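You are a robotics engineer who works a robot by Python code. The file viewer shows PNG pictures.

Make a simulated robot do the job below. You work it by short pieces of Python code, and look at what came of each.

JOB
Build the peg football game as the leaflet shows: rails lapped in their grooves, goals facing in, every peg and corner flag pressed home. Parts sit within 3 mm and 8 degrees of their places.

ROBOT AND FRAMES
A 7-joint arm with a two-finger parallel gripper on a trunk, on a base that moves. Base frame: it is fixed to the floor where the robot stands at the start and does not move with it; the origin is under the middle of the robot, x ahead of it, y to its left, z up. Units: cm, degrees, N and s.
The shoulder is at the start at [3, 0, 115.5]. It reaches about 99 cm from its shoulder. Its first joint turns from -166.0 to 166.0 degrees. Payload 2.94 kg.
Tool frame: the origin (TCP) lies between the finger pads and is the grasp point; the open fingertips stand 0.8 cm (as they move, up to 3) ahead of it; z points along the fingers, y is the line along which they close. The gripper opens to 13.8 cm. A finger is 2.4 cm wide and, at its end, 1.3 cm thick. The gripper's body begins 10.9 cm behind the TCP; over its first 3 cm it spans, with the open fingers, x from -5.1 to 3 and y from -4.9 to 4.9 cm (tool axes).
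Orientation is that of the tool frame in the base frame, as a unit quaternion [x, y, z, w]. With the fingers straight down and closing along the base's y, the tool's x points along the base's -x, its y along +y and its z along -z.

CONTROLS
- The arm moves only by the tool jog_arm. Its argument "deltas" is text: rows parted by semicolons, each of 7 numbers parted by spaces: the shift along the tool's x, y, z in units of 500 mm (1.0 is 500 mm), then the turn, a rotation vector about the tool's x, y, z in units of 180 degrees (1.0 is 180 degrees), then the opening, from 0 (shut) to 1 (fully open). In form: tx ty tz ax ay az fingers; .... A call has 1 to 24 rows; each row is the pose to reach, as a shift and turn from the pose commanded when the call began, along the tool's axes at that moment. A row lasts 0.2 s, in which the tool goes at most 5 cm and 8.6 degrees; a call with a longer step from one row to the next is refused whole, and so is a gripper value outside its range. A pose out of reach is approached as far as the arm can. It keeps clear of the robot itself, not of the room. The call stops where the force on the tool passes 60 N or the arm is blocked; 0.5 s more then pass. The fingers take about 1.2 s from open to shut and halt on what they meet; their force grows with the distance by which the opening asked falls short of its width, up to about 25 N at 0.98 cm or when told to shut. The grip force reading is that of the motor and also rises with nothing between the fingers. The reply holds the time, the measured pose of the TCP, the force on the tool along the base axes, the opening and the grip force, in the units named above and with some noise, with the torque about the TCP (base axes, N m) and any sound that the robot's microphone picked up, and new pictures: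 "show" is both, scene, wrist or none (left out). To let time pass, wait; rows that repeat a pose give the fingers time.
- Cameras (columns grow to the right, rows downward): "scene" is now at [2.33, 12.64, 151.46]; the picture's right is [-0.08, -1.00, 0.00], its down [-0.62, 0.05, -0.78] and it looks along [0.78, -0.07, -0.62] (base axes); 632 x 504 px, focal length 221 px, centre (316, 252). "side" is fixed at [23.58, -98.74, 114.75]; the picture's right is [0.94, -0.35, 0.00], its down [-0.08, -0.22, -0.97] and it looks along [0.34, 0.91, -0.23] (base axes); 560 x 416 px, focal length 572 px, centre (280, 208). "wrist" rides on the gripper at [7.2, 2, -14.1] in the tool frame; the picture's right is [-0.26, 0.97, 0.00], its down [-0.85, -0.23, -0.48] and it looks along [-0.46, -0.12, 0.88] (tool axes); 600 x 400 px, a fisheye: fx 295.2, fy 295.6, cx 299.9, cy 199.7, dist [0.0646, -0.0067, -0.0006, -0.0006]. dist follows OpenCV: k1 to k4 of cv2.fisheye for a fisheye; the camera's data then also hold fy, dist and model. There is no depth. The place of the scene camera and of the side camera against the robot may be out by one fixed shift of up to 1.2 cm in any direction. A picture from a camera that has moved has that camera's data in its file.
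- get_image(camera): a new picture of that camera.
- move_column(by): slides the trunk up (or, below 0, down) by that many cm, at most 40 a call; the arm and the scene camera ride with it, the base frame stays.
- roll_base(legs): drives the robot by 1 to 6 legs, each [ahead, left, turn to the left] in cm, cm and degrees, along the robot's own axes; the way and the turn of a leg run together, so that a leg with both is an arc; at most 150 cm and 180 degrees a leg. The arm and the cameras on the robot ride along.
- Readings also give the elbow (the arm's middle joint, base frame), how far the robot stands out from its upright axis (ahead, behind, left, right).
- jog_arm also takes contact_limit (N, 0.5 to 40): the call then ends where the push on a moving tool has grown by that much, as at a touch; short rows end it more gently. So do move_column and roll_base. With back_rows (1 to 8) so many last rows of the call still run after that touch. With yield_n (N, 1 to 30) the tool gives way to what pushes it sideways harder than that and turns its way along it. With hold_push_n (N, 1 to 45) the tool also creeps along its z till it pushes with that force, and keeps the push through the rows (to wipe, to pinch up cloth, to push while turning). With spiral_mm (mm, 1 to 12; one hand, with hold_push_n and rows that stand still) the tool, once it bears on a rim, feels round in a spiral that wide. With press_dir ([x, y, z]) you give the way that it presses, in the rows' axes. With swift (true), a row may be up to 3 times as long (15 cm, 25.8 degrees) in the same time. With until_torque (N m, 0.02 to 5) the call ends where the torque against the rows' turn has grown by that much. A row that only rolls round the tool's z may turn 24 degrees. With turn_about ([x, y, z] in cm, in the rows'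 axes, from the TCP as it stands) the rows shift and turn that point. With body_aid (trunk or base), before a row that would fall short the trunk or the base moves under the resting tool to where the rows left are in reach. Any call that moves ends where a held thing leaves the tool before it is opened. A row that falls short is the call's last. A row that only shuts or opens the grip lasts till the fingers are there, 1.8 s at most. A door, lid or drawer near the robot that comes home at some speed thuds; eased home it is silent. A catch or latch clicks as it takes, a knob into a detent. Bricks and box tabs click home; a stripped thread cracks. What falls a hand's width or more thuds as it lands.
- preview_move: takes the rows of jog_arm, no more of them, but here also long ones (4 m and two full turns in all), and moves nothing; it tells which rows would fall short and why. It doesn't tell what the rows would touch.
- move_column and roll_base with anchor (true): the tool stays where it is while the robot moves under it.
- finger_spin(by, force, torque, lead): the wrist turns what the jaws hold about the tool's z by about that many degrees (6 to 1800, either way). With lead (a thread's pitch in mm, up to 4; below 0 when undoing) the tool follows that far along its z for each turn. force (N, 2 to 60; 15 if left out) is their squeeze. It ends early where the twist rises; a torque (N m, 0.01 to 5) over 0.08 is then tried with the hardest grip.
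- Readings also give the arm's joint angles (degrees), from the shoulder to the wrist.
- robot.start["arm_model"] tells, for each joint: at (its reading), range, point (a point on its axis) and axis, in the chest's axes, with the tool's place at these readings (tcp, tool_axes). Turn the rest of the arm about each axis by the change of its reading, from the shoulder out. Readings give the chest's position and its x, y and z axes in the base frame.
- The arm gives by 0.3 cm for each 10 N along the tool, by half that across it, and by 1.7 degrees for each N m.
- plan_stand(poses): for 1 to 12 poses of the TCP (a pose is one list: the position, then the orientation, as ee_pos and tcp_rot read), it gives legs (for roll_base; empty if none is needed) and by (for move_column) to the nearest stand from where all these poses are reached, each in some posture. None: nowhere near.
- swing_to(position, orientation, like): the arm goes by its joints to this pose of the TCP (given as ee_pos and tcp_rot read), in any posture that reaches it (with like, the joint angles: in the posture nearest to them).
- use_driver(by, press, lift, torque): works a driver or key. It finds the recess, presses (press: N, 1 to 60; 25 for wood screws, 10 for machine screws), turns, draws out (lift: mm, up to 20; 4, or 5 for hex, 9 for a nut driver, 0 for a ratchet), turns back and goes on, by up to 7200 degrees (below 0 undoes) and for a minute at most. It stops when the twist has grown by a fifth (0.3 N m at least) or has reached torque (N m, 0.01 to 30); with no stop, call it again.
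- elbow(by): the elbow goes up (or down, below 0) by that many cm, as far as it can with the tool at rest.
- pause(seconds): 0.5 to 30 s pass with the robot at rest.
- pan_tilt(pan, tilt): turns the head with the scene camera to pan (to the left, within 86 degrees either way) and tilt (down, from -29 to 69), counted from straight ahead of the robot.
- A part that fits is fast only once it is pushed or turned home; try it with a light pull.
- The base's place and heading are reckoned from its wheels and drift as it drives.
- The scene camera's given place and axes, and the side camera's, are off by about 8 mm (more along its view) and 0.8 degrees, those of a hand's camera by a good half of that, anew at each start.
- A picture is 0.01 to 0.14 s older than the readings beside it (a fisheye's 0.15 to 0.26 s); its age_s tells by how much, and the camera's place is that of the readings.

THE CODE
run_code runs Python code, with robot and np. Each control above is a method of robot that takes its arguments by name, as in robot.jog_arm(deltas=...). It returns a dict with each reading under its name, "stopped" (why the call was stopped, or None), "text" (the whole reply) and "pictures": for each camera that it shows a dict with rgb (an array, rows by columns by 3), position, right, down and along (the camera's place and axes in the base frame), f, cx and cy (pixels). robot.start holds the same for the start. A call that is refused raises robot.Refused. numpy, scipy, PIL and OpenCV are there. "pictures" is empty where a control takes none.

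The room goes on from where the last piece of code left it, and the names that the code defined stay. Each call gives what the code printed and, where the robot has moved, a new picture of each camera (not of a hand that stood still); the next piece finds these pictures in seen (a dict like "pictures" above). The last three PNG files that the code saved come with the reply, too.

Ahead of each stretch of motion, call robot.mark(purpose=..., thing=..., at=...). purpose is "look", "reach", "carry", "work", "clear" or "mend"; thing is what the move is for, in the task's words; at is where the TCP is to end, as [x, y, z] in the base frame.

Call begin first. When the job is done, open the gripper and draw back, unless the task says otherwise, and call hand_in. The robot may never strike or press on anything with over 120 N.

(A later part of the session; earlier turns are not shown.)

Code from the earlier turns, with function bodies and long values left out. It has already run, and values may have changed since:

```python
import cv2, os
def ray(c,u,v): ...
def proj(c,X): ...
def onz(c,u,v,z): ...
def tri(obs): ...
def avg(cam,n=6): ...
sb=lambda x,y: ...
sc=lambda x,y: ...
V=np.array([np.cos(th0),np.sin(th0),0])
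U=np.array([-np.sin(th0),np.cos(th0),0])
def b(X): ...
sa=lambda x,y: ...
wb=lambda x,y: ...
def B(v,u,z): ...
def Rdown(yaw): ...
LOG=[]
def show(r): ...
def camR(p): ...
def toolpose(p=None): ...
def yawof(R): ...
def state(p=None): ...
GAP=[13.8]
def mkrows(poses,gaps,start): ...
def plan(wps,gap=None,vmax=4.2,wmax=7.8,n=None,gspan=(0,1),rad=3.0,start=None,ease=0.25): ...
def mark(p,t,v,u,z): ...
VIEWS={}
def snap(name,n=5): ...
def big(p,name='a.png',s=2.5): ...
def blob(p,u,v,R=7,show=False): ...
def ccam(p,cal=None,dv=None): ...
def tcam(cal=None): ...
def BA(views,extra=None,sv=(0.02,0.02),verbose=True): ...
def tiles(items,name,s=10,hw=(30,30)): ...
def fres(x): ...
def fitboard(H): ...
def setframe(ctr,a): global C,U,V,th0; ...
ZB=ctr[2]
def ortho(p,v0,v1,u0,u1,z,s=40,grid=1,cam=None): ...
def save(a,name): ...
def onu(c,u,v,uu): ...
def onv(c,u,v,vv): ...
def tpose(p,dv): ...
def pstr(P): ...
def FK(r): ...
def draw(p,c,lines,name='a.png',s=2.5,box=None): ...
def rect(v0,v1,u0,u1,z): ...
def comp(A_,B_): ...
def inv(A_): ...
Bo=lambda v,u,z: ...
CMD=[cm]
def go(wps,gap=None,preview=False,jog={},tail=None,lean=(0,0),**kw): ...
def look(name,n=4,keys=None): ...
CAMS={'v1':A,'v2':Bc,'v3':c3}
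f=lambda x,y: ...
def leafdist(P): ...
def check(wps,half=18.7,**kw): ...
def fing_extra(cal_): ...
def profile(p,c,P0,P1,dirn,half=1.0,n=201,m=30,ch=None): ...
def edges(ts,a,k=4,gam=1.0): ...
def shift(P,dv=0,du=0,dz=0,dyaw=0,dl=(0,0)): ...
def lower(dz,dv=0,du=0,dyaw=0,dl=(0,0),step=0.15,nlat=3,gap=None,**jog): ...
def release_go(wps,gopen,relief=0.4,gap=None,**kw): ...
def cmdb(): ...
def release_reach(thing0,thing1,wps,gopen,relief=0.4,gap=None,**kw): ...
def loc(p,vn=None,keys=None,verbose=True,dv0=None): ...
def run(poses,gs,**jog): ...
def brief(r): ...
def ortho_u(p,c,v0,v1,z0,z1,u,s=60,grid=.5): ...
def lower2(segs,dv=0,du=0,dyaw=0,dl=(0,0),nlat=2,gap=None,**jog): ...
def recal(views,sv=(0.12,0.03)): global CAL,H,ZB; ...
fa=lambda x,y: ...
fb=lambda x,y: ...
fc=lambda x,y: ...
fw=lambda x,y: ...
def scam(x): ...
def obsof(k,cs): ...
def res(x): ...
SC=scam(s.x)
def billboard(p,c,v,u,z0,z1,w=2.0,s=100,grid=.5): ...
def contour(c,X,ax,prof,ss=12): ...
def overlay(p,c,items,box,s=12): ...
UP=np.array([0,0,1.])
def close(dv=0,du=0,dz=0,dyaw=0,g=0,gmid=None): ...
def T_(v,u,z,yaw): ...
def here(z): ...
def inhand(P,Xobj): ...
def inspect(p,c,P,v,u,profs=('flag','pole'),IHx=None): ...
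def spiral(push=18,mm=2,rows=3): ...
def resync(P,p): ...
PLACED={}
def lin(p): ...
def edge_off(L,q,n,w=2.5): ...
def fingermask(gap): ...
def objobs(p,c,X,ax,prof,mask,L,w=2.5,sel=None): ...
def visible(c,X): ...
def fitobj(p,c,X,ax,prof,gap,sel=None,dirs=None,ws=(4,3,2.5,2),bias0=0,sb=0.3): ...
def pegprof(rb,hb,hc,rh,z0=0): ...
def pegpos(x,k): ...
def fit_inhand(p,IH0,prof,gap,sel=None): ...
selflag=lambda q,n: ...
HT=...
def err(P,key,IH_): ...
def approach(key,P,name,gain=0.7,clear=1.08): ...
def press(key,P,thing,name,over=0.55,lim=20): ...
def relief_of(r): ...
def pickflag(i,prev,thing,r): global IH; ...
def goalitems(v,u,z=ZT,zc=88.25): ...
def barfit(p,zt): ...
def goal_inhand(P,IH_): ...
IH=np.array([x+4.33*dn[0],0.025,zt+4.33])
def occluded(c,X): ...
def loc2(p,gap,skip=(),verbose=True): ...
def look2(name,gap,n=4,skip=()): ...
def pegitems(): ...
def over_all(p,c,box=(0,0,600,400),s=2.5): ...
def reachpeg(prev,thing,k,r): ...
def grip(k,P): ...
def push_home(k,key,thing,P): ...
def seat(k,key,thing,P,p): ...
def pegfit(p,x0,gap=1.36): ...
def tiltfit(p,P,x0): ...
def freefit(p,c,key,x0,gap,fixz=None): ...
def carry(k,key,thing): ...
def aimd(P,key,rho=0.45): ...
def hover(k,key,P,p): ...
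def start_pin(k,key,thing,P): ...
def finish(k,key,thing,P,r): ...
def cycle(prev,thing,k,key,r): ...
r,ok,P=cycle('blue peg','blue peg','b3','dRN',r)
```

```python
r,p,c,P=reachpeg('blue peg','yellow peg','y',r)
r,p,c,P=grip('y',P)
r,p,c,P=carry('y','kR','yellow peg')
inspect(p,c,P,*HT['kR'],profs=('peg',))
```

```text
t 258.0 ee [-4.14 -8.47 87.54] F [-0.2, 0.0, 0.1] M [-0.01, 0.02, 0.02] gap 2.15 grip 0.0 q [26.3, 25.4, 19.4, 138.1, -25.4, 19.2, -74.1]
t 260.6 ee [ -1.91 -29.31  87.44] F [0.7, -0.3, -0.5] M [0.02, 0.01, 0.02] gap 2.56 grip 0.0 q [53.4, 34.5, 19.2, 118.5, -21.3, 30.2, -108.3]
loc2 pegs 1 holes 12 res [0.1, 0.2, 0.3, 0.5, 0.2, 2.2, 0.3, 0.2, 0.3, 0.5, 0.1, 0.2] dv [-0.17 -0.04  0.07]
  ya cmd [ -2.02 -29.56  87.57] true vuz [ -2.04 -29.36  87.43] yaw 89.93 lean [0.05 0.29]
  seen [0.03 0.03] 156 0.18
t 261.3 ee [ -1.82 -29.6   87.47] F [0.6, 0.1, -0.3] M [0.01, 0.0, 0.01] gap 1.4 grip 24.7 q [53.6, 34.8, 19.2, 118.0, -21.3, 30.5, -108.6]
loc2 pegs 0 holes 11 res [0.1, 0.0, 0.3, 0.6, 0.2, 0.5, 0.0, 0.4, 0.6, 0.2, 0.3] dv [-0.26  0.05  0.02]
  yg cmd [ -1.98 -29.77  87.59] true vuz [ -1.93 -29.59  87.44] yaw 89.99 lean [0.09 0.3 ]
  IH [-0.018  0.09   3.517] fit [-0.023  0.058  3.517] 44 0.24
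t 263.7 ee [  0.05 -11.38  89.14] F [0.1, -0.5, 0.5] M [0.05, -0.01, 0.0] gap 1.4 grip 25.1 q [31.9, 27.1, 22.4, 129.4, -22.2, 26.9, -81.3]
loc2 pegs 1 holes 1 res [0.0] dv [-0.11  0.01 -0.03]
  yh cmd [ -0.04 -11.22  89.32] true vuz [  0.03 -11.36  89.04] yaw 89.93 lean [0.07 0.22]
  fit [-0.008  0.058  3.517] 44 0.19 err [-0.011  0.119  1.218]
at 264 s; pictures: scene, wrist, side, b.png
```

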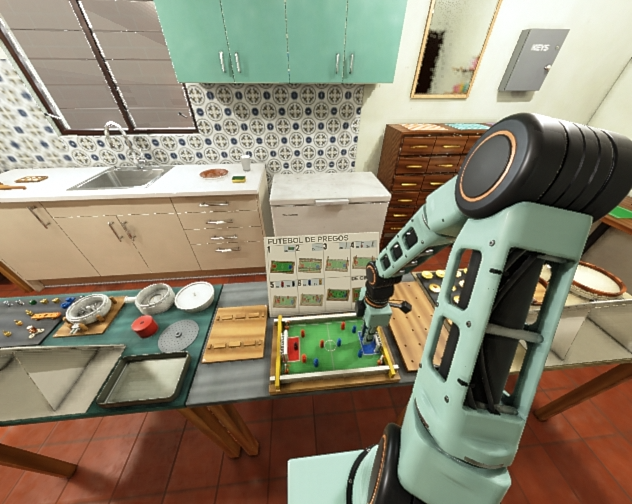

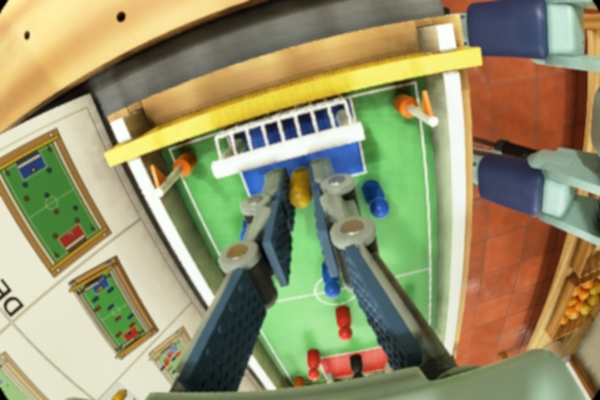

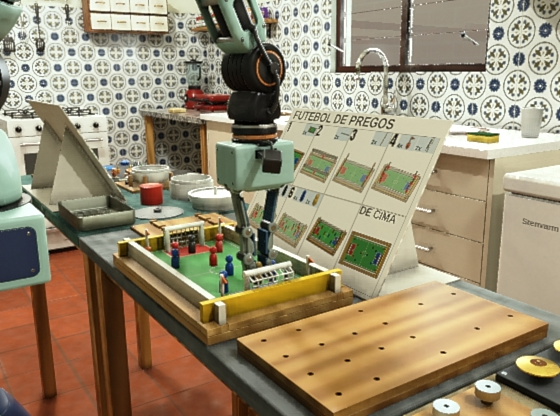

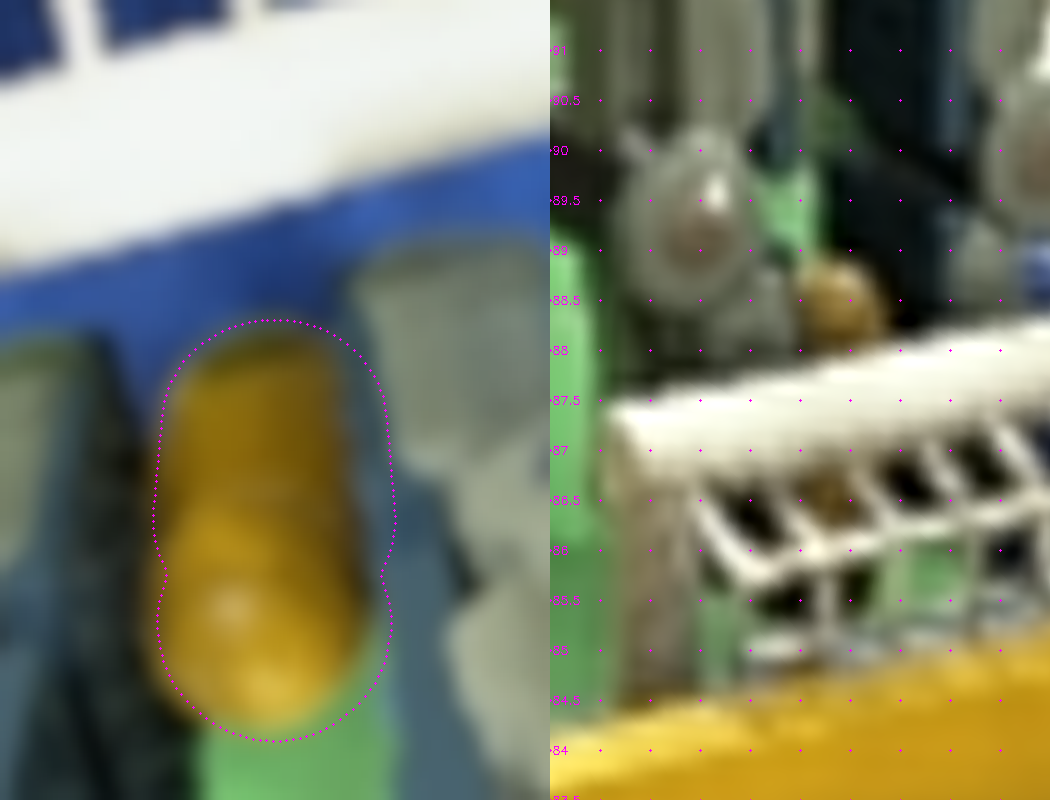

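```python
def ridge(p,c,a_,b_,mask,n=40,w=0.45):
    L=lin(p);L=L.min(2) if L.ndim==3 else L
    a_=np.array(a_,float);b_=np.array(b_,float);d=(b_-a_)/np.linalg.norm(b_-a_);nn=np.array([-d[1],d[0]])
    out=[];ss=np.linspace(-w,w,37)
    for t in np.linspace(0,1,n):
        m=a_+t*(b_-a_);X=np.array([B(*(m+s*nn),ZB) for s in ss]);q=proj(c,X)
        if (q<3).any() or (q[:,0]>596).any() or (q[:,1]>396).any(): continue
        if mask[q[:,1].round().astype(int),q[:,0].round().astype(int)].any(): continue
        pr=cv2.remap(L.astype(np.float32),q[None,:,0].astype(np.float32),q[None,:,1].astype(np.float32),cv2.INTER_CUBIC)[0]
        i=pr.argmax()
        if i<8 or i>28: continue
        bg=max(pr[:3].mean(),pr[-3:].mean())
        if pr[i]<1.6*bg or pr[i]<0.15*L.max(): continue
        wv=np.clip(pr-(bg+0.3*(pr[i]-bg)),0,None);s0=(wv*ss).sum()/wv.sum();sd=np.sqrt((wv*(ss-s0)**2).sum()/wv.sum())
        if sd>0.11: continue
        out.append((m+s0*nn,proj(c,B(*(m+s0*nn),ZB))[0]))
    return out
# top-down map to read off the line places
def topmap(p,c,v0,v1,u0,u1,s=40,z=None):
    vs=v1-(np.arange(int((v1-v0)*s))+.5)/s;us=u1-(np.arange(int((u1-u0)*s))+.5)/s
    vv,uu=np.meshgrid(vs,us,indexing='ij');X=B(0,0,ZB if z is None else z)+vv[...,None]*V+uu[...,None]*U
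    q=proj(c,X.reshape(-1,3)).reshape(*vv.shape,2).astype(np.float32)
    a=cv2.remap(p['rgb'],q[...,0],q[...,1],cv2.INTER_CUBIC)
    for v in range(int(np.ceil(v0)),int(v1)+1):
        for u in range(int(np.ceil(u0)),int(u1)+1): cv2.circle(a,(int((u1-u)*s),int((v1-v)*s)),2 if (u%5==0 and v%5==0) else 1,(255,0,255),-1)
    return a
save(np.hstack([topmap(VIEWS[k],CAMS[k],-10,10,-17,3) for k in ('b4j','yh')]),'a.png')
print(lin(p).shape)
```

```text
(400, 600, 3)
at 264 s; pictures: a.png
```

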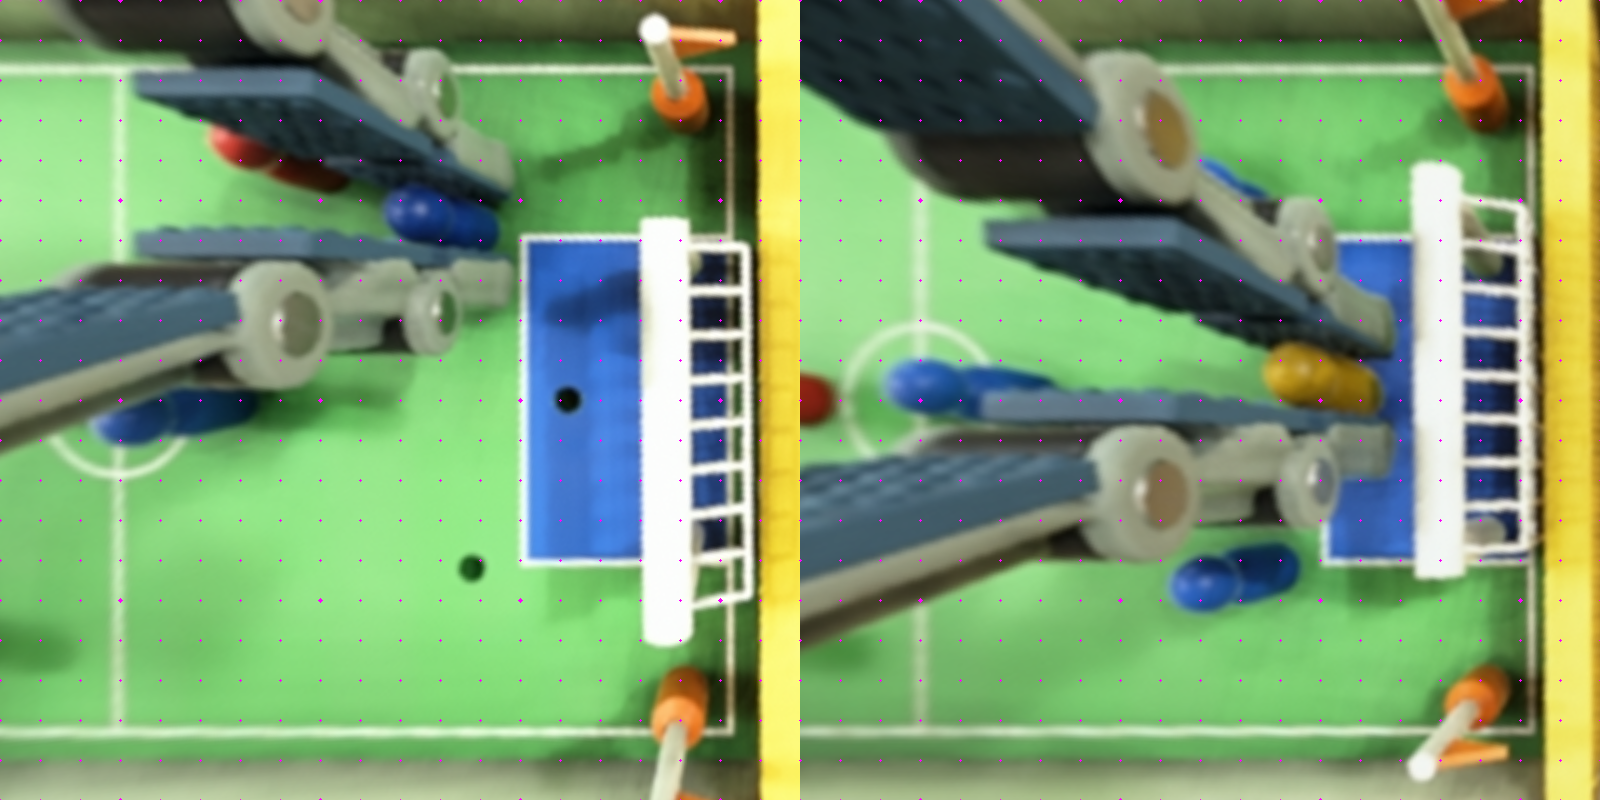

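```python
LINES={'tF':((8.28,-13),(8.28,-3),0),'tN':((-8.28,-13),(-8.28,-1),0),'half':((-8,0),(-2.2,0),1),'halfF':((2.2,0),(8,0),1),'gN':((-8,-15.28),(-5.2,-15.28),1),'gF':((5.4,-15.28),(8,-15.28),1),
 'aN':((-4.08,-12.2),(-4.08,-10.4),0),'aF':((4.08,-12.2),(4.08,-10.6),0),'aU':((-3.85,-10.08),(-2.7,-10.08),1)}
def lines_of(p,c):
    mask=cv2.dilate(fingermask(1.4),np.ones((3,3),np.uint8));o={}
    for k,(a_,b_,ax) in LINES.items():
        rr=ridge(p,c,a_,b_,mask)
        if len(rr)>8: o[k]=round(float(np.median([m[ax] for m,q in rr])),3)
    return o
for k in ('b1i','b1j','r2i','r2j','b4h','b4i','b4s','b4j','b3h','b3i','b3s','b3j','yh'):
    print(k,lines_of(VIEWS[k],CAMS[k]))
```

```text
b1i {'tF': 8.253, 'tN': -8.288, 'half': 0.021, 'gF': -15.262, 'aN': -4.083, 'aF': 4.065, 'aU': -10.096}
b1j {'tF': 8.26, 'tN': -8.283, 'half': 0.002, 'aN': -4.066, 'aF': 4.074, 'aU': -10.111}
r2i {'tF': 8.253, 'tN': -8.291, 'half': 0.028, 'gF': -15.25, 'aN': -4.086, 'aF': 4.058, 'aU': -10.085}
r2j {'tF': 8.264, 'tN': -8.3, 'half': 0.027, 'aN': -4.095, 'aF': 4.058, 'aU': -10.091}
b4h {'tF': 8.264, 'tN': -8.276, 'half': 0.024, 'halfF': 0.037, 'gN': -15.255, 'aN': -4.073, 'aF': 4.069, 'aU': -10.08}
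b4i {'tF': 8.278, 'tN': -8.289, 'half': 0.033, 'halfF': 0.037, 'gN': -15.266, 'aN': -4.08, 'aF': 4.074, 'aU': -10.08}
b4s {'tF': 8.262, 'tN': -8.297, 'half': 0.038, 'halfF': 0.012, 'gN': -15.261, 'aN': -4.079, 'aF': 4.07, 'aU': -10.077}
b4j {'tF': 8.261, 'tN': -8.297, 'half': 0.045, 'halfF': 0.018, 'gN': -15.261, 'aN': -4.082, 'aF': 4.065, 'aU': -10.082}
b3h {'tF': 8.266, 'tN': -8.287, 'gN': -15.271, 'gF': -15.264, 'aN': -4.059, 'aF': 4.084, 'aU': -10.092}
b3i {'tF': 8.27, 'tN': -8.287, 'gN': -15.273, 'gF': -15.261, 'aN': -4.058, 'aF': 4.085, 'aU': -10.097}
b3s {'tF': 8.276, 'tN': -8.288, 'gN': -15.287, 'aN': -4.061, 'aF': 4.09, 'aU': -10.114}
b3j {'tF': 8.273, 'tN': -8.277, 'gN': -15.266, 'aN': -4.056, 'aF': 4.086}
yh {'tF': 8.262, 'tN': -8.278, 'half': -0.018, 'halfF': -0.013, 'gN': -15.285, 'aN': -4.059, 'aF': 4.077, 'aU': -10.11}
at 264 s; pictures: none, as the robot has not moved
```

```python
p,c,P=hover('y','kR',P,p)
ln=lines_of(p,c);print(ln)
REF={'aN':-4.07,'aF':4.075,'aU':-10.09,'gN':-15.266,'tN':-8.287,'tF':8.266}
ov=np.mean([ln[k]-REF[k] for k in ('aN','aF','tN','tF') if k in ln]);ou=np.mean([ln[k]-REF[k] for k in ('aU','gN') if k in ln]);print(ov,ou)
assert abs(ov)<0.07 and abs(ou)<0.07
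P=(P[0]-ov*V-ou*U,P[1])
r,p,c,P=start_pin('y','kR','yellow peg',P)
r,ok,P=finish('y','kR','yellow peg',P,r)
```

```text
e [-0.011  0.162  1.218] d [-0.008  0.102]
t 264.4 ee [  0.18 -11.34  89.17] F [-0.6, -0.6, -1.0] M [0.0, 0.04, -0.02] gap 1.4 grip 24.7 q [31.7, 27.2, 22.3, 129.3, -22.3, 26.9, -81.1]
loc2 pegs 1 holes 1 res [0.1] dv [-0.06 -0.03 -0.09]
  yi cmd [ -0.05 -11.17  89.22] true vuz [  0.1  -11.35  88.95] yaw 89.95 lean [0.09 0.23]
  e [-0.078  0.154  1.132] d [-0.044  0.075]
t 264.8 ee [  0.08 -11.29  89.02] F [-0.5, -0.1, -0.7] M [0.03, -0.02, 0.0] gap 1.4 grip 24.7 q [31.4, 27.4, 22.2, 129.4, -22.4, 26.7, -80.8]
loc2 pegs 1 holes 1 res [0.0] dv [-0.16 -0.27 -0.05]
  yi cmd [ -0.07 -11.13  89.12] true vuz [  0.04 -11.39  89.01] yaw 89.94 lean [0.21 0.3 ]
{'tF': 8.277, 'tN': -8.277, 'half': 0.004, 'halfF': 0.03, 'gN': -15.281, 'aN': -4.059, 'aF': 4.08, 'aU': -10.102}
0.009250000000000203 -0.013500000000000512
  e [-0.018  0.169  1.192] d [-0.009  0.099]
Traceback (most recent call last):
  File "code108", line 8, in <module>
    r,p,c,P=start_pin('y','kR','yellow peg',P)
            ~~~~~~~~~^^^^^^^^^^^^^^^^^^^^^^^^^
  File "code96", line 24, in start_pin
    assert np.hypot(*e[:2])<0.16 and np.hypot(*d)<0.13
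           ^^^^^^^^^^^^^^^^^^^^^^^^^^^^^^^^^^^^^^^^^^^
AssertionError
at 265 s; pictures: scene, wrist, side
```

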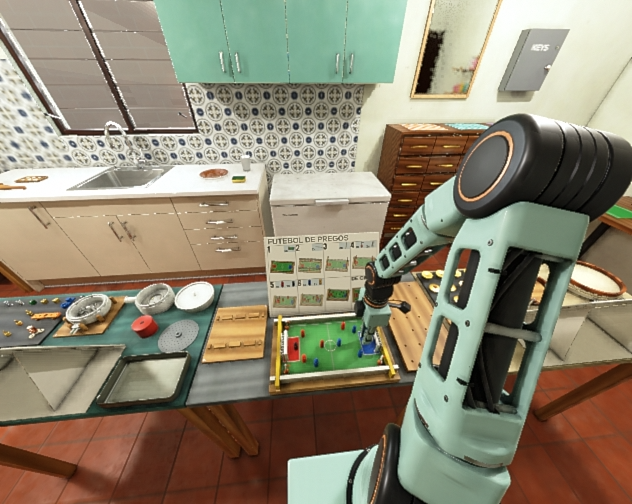

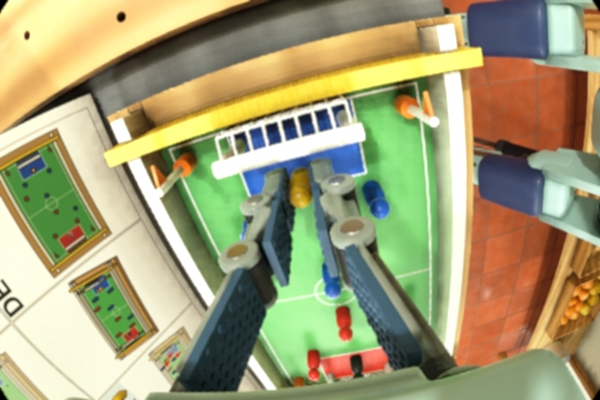

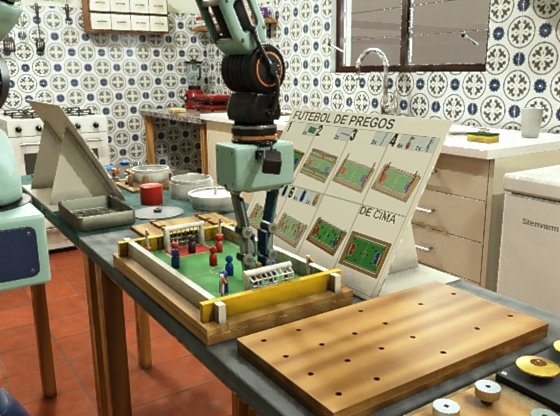

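```python
def fixl(p,c,P):
    ln=lines_of(p,c)
    ov=np.mean([ln[k]-REF[k] for k in ('aN','aF','tN','tF') if k in ln]);ou=np.mean([ln[k]-REF[k] for k in ('aU','gN') if k in ln]);print('lines',ov,ou)
    return (P[0]-ov*V-ou*U,P[1])
lower2([(-0.18,0.091)],dv=-0.01,du=0.09,nlat=2)
p,c,P=look2('yi',1.4);P=fixl(p,c,P);print(aimd(P,'kR',0.3),IH,fit_inhand(p,IH,'peg',1.36))
```

```text
t 265.7 ee [  0.16 -10.96  88.69] F [0.4, 0.2, 0.3] M [-0.01, 0.04, -0.01] gap 1.4 grip 24.9 q [30.9, 27.6, 22.0, 129.4, -22.6, 26.4, -80.3]
loc2 pegs 1 holes 1 res [0.0] dv [-0.12 -0.17 -0.06]
  yi cmd [ -0.08 -11.04  88.94] true vuz [  0.08 -11.12  88.76] yaw 89.93 lean [0.03 0.27]
lines 0.010250000000000092 -0.017999999999999794
(array([-0.042, -0.095,  0.944]), array([-0.02 , -0.112])) [0.025 0.025 3.517] (array([0.058, 0.101, 3.517]), 45, 0.23822440639835732)
at 266 s; pictures: scene, wrist, side
```

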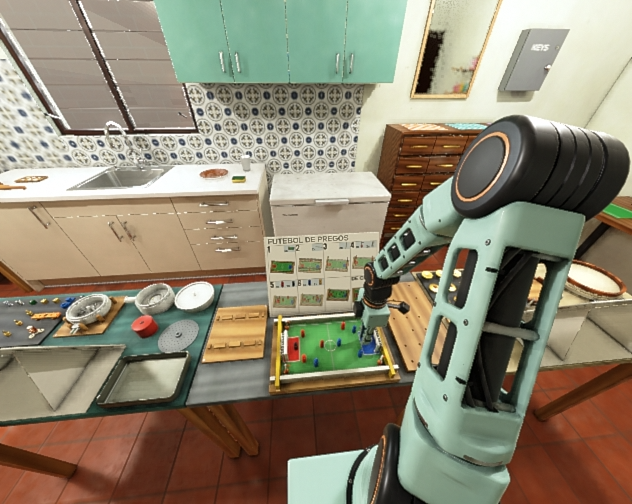

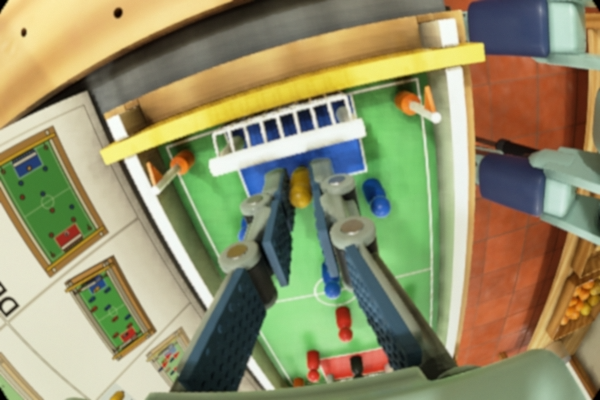

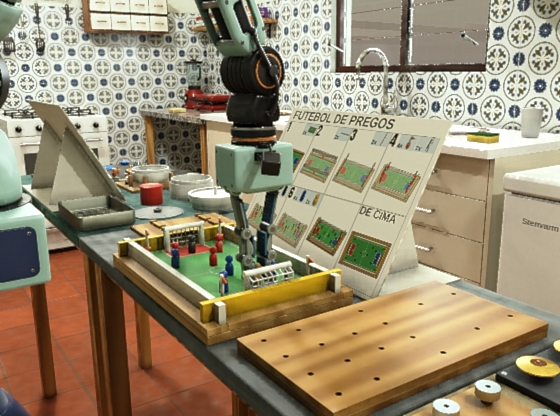

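```python
IH[0]=0.05
e=err(P,'kR',IH);print(e)
mark('work','yellow peg',0,-11.2,87.8)
r=lower2([(-0.06,0.0301),(-(e[2]-0.06-0.45),0.15)],dv=-0.03,du=-0.09,nlat=2,contact_limit=12)
p,c,P=look2('ys',1.4);P=fixl(p,c,P);print(err(P,'kR',IH),fit_inhand(p,IH,'peg',1.36))
assert r['wrist_force'][2]<7.5
r,ok,P=finish('y','kR','yellow peg',P,r)
```

```text
[-0.042 -0.071  0.944]
t 267.0 ee [  0.12 -11.02  88.51] F [-1.4, -0.7, 6.5] M [-0.03, 0.07, -0.02] gap 1.4 grip 25.0 q [30.6, 28.3, 21.6, 129.2, -23.0, 26.1, -80.1]
loc2 pegs 1 holes 1 res [0.0] dv [-0.16 -0.05 -0.06]
  ys cmd [ -0.11 -11.13  88.45] true vuz [  0.05 -11.15  88.38] yaw 89.92 lean [0.01 0.17]
lines 0.016250000000000098 -0.005499999999999616
[-0.011 -0.023  0.558] (array([0.001, 0.001, 3.517]), 41, 0.18507755025936073)
t 268.6 ee [  0.06 -11.11  87.68] F [-0.7, 0.6, 11.4] M [0.1, -0.01, 0.03] gap 1.4 grip 24.4 q [30.2, 29.1, 20.9, 129.5, -23.7, 24.8, -79.7]
  >> heard: snap
loc2 pegs 1 holes 1 res [0.0] dv [-0.2  -0.19 -0.02]
  yj cmd [ -0.11 -11.14  87.56] true vuz [  0.02 -11.16  87.74] yaw 90.01 lean [0.32 0.27]
  err [-0.017 -0.016 -0.077] fit [-0.008  0.01   3.517]
HOME
at 269 s; pictures: scene, wrist, side, b.png
```

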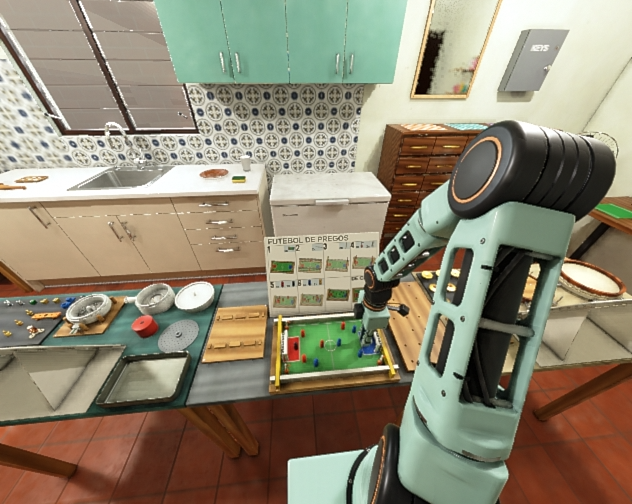

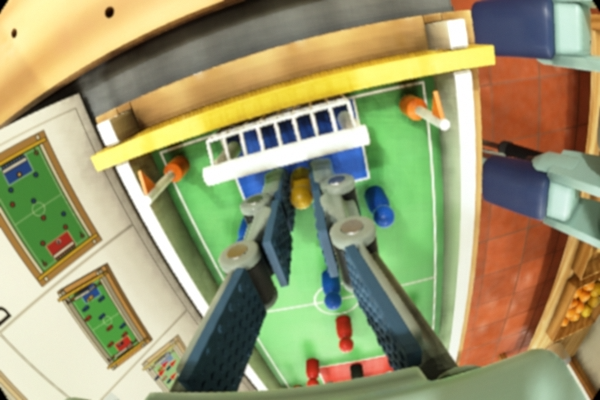

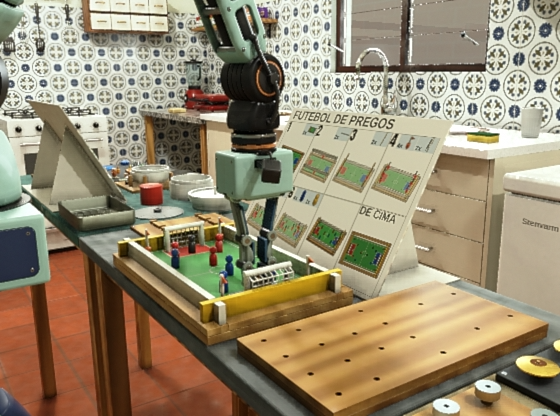

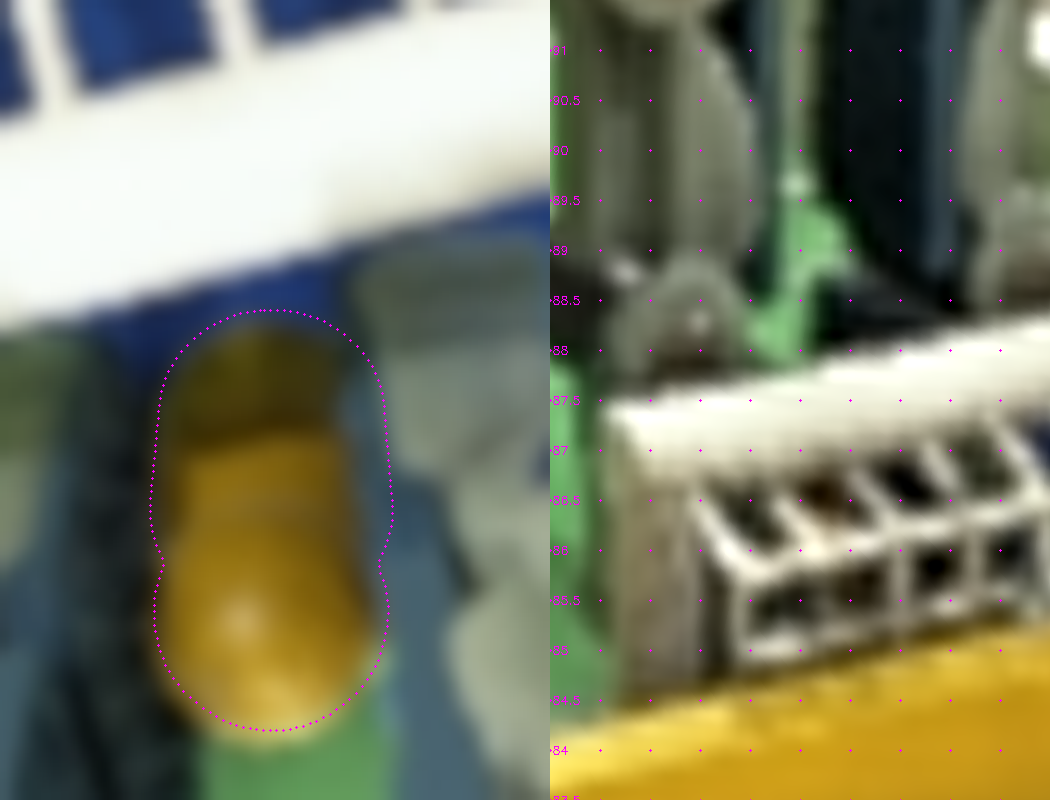

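```python
mark('clear','yellow peg',-3,-17,103)
P1=shift(CMD[0],dz=relief_of(r))
r=robot.jog_arm(deltas=mkrows([P1,P1],[GAP[0],2.2],CMD[0]));LOG.append(r);CMD[0]=P1;GAP[0]=2.2;brief(r)
ps=[shift(P1,dz=z) for z in (1.2,3.4,6.2)]+[shift(P1,dv=-2.9*f,du=-5.9*f,dz=6.2+g) for f,g in ((.15,2.8),(.42,5.2),(.7,7.0),(.9,8.3),(1,8.9))]
r=run(ps,[2.2,2.2,2.2,4.5,7,9.5,12,13.8])
pf=avg('wrist',10);save(cv2.resize(pf['rgb'],None,fx=2.5,fy=2.5,interpolation=cv2.INTER_CUBIC),'a.png')
D=avg('side',10);save(cv2.resize(D['rgb'][200:360,100:370],None,fx=5,fy=5,interpolation=cv2.INTER_CUBIC),'b.png')
```

```text
t 269.3 ee [  0.06 -11.12  87.67] F [-0.7, -0.6, 0.7] M [0.01, 0.01, 0.01] gap 2.17 grip 0.3 q [30.3, 29.0, 21.0, 129.6, -23.7, 24.7, -79.8]
t 271.4 ee [ -2.86 -16.93 102.94] F [0.0, -0.7, 0.6] M [0.0, 0.06, 0.01] gap 13.79 grip 0.1 q [49.8, 6.3, 29.3, 126.4, -3.8, 47.8, -107.8]
at 271 s; pictures: scene, wrist, side, a.png, b.png
```

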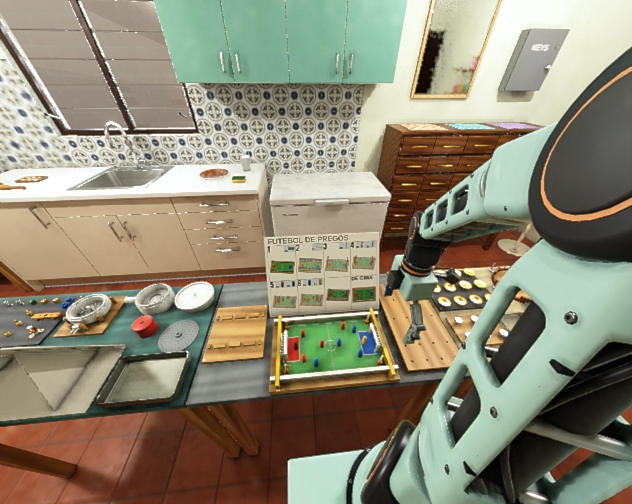

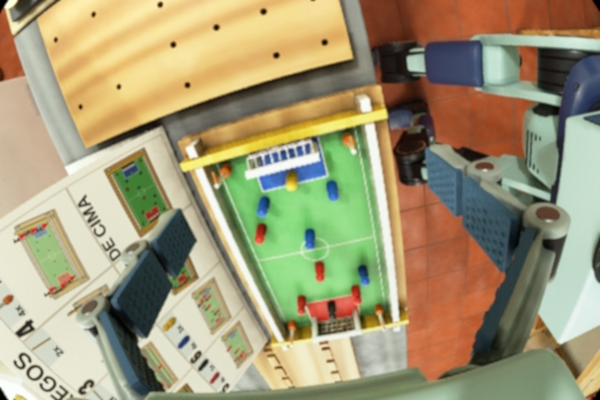

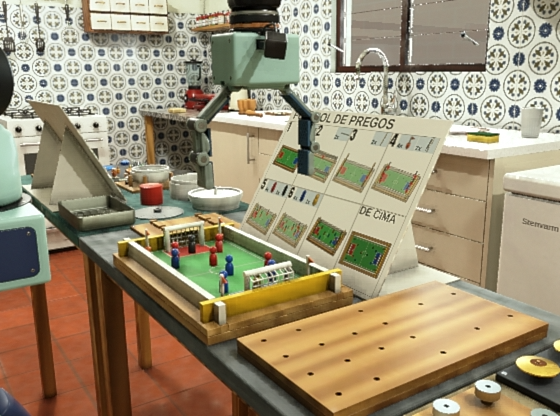

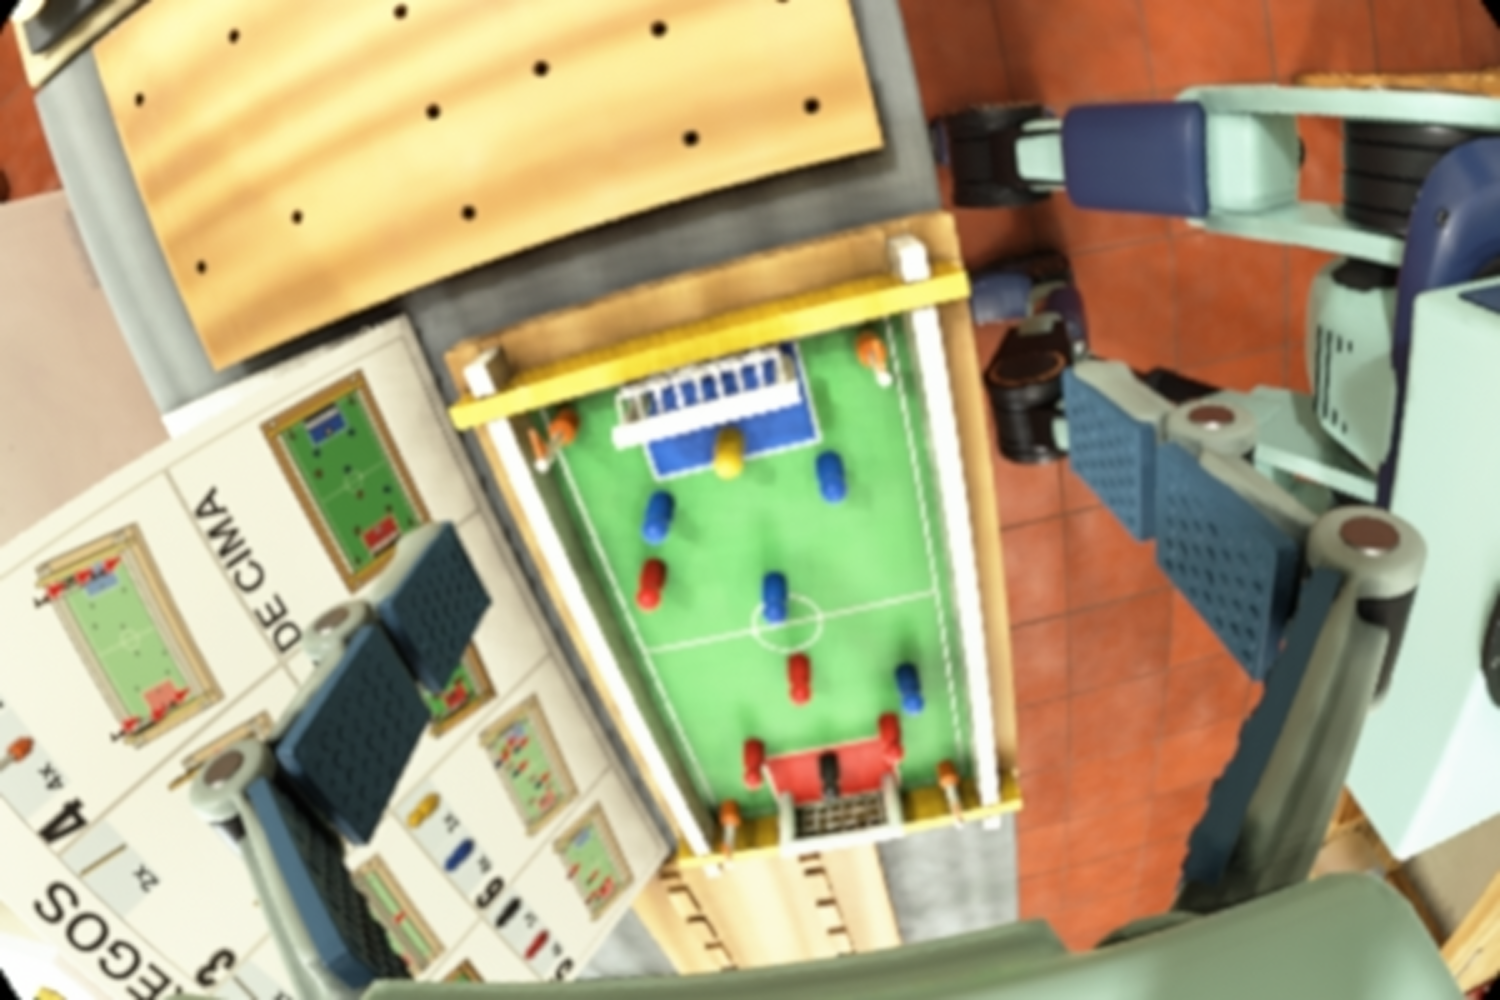

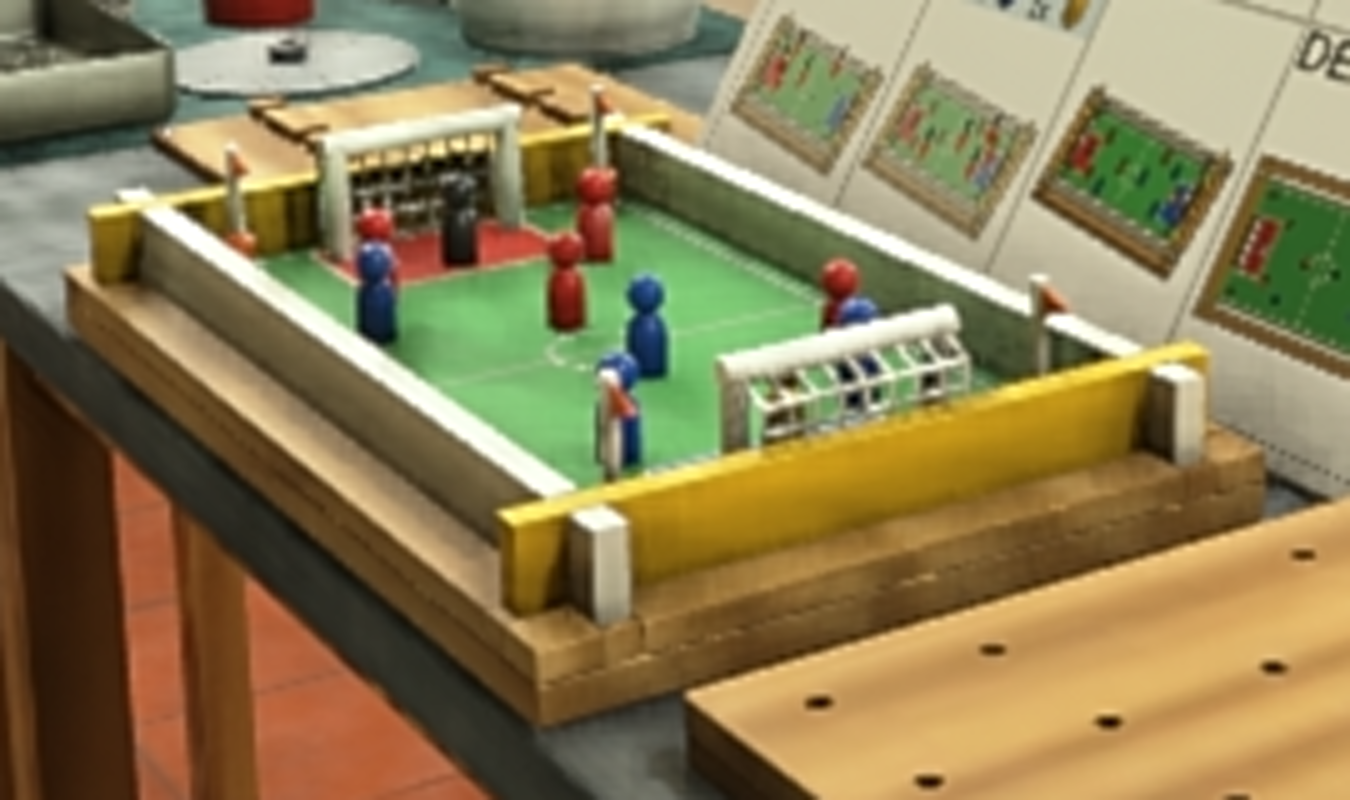

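```python
p,c,P=look2('fin',13.8,n=8)
items=[(B(*HT[k],ZB),UP,'peg') for k in PLACED]+[(B(*HT[k],ZB),UP,pr) for k in ('cFL','cNL','cFR','cNR') for pr in ('flag','pole')]
for k in PLACED:
    X,n_,bi,e2=fitobj(p,c,B(*HT[k],ZB),UP,'peg',13.8);print(k,PLACED[k],np.round(b(X)[:2]-HT[k],2),n_,round(e2,2))
save(overlay(p,c,items,(175,85,415,355),5),'a.png')
save(overlay(D,SC,items,(140,205,340,320),8),'b.png')
```

```text
loc2 pegs 0 holes 6 res [0.2, 0.3, 0.1, 0.3, 0.1, 0.1] dv [-0.1   0.06 -0.  ]
  fin cmd [ -3.01 -17.04 103.01] true vuz [ -2.87 -17.03 102.95] yaw 90.11 lean [0.39 0.19]
dLF r4 [-0.06 -0.04] 76 0.09
dLN r1 [-0.04 -0.  ] 76 0.15
mL r3 [-0.04 -0.05] 79 0.1
fR r2 [-0.01 -0.  ] 80 0.11
kL k [-0.06 -0.1 ] 75 0.12
fL b2 [-0.04 -0.05] 78 0.14
mR b1 [-0.05 -0.06] 81 0.11
dRF b4 [-0.01  0.  ] 80 0.1
dRN b3 [-0.01 -0.01] 80 0.1
kR y [-0.01 -0.04] 77 0.18
at 271 s; pictures: a.png, b.png
```

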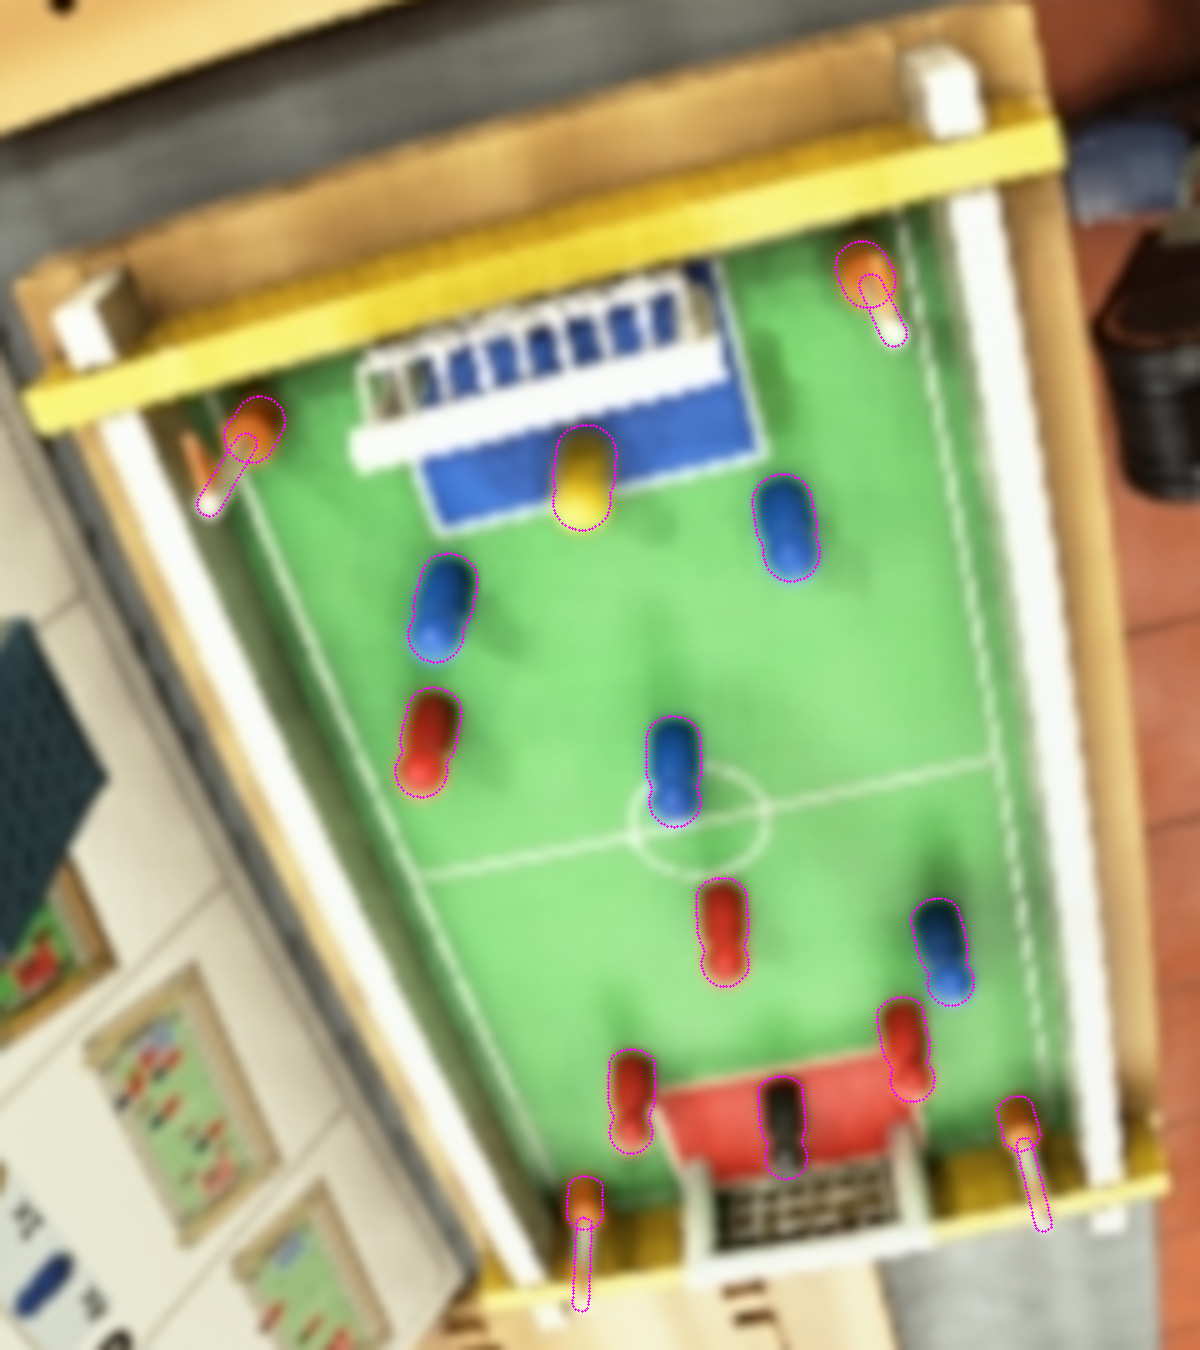

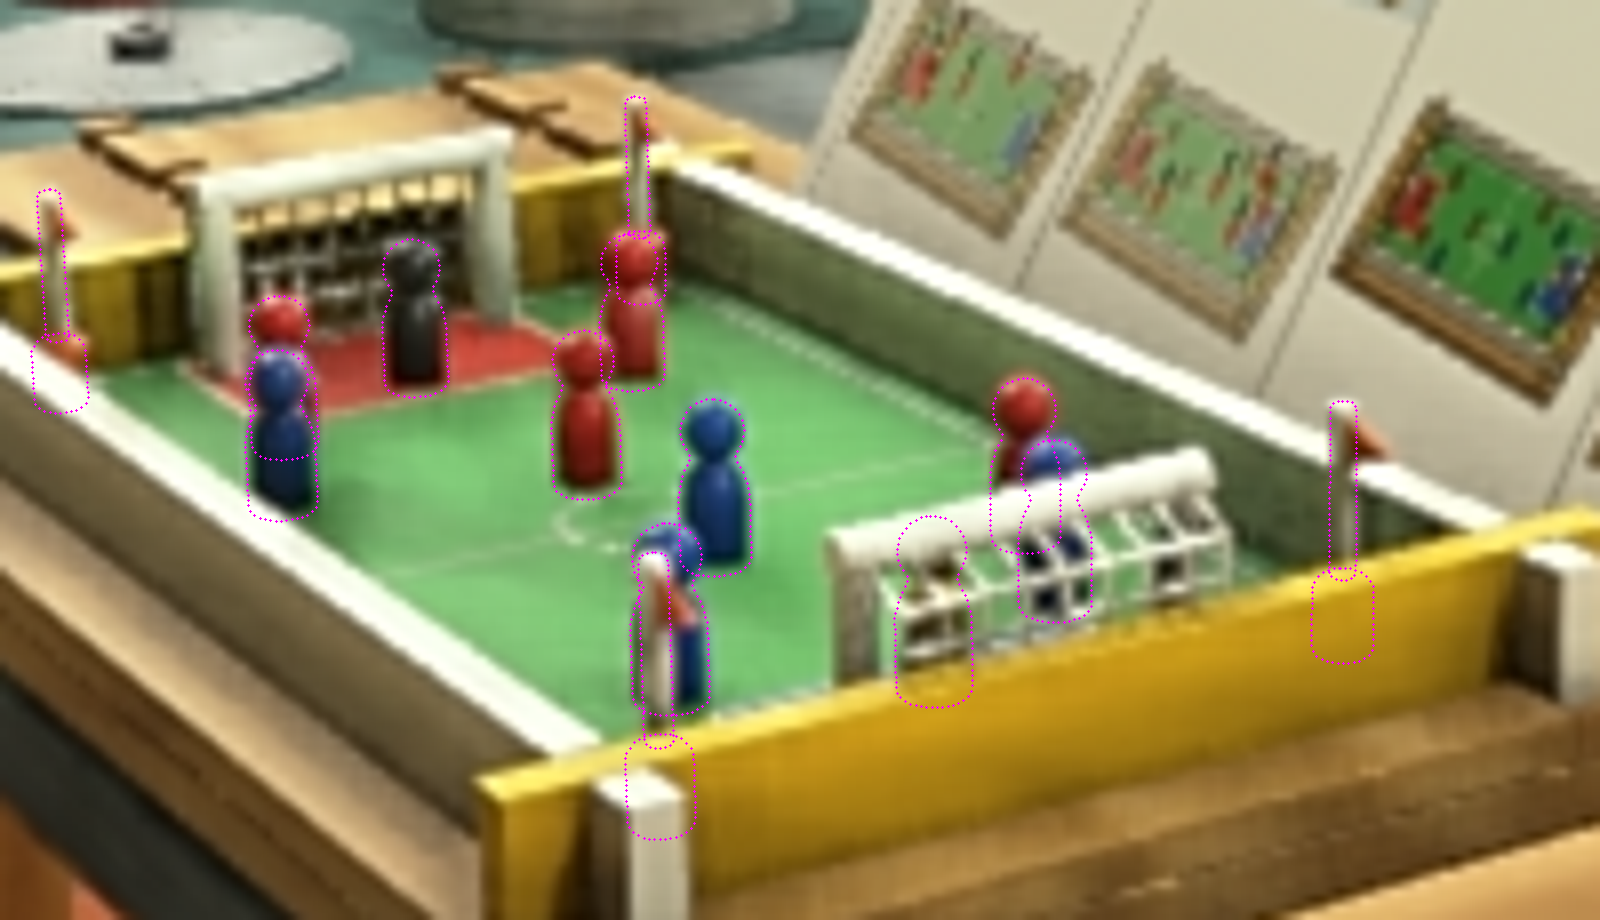

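Request:
hand_in()

```text
Handed in.
```

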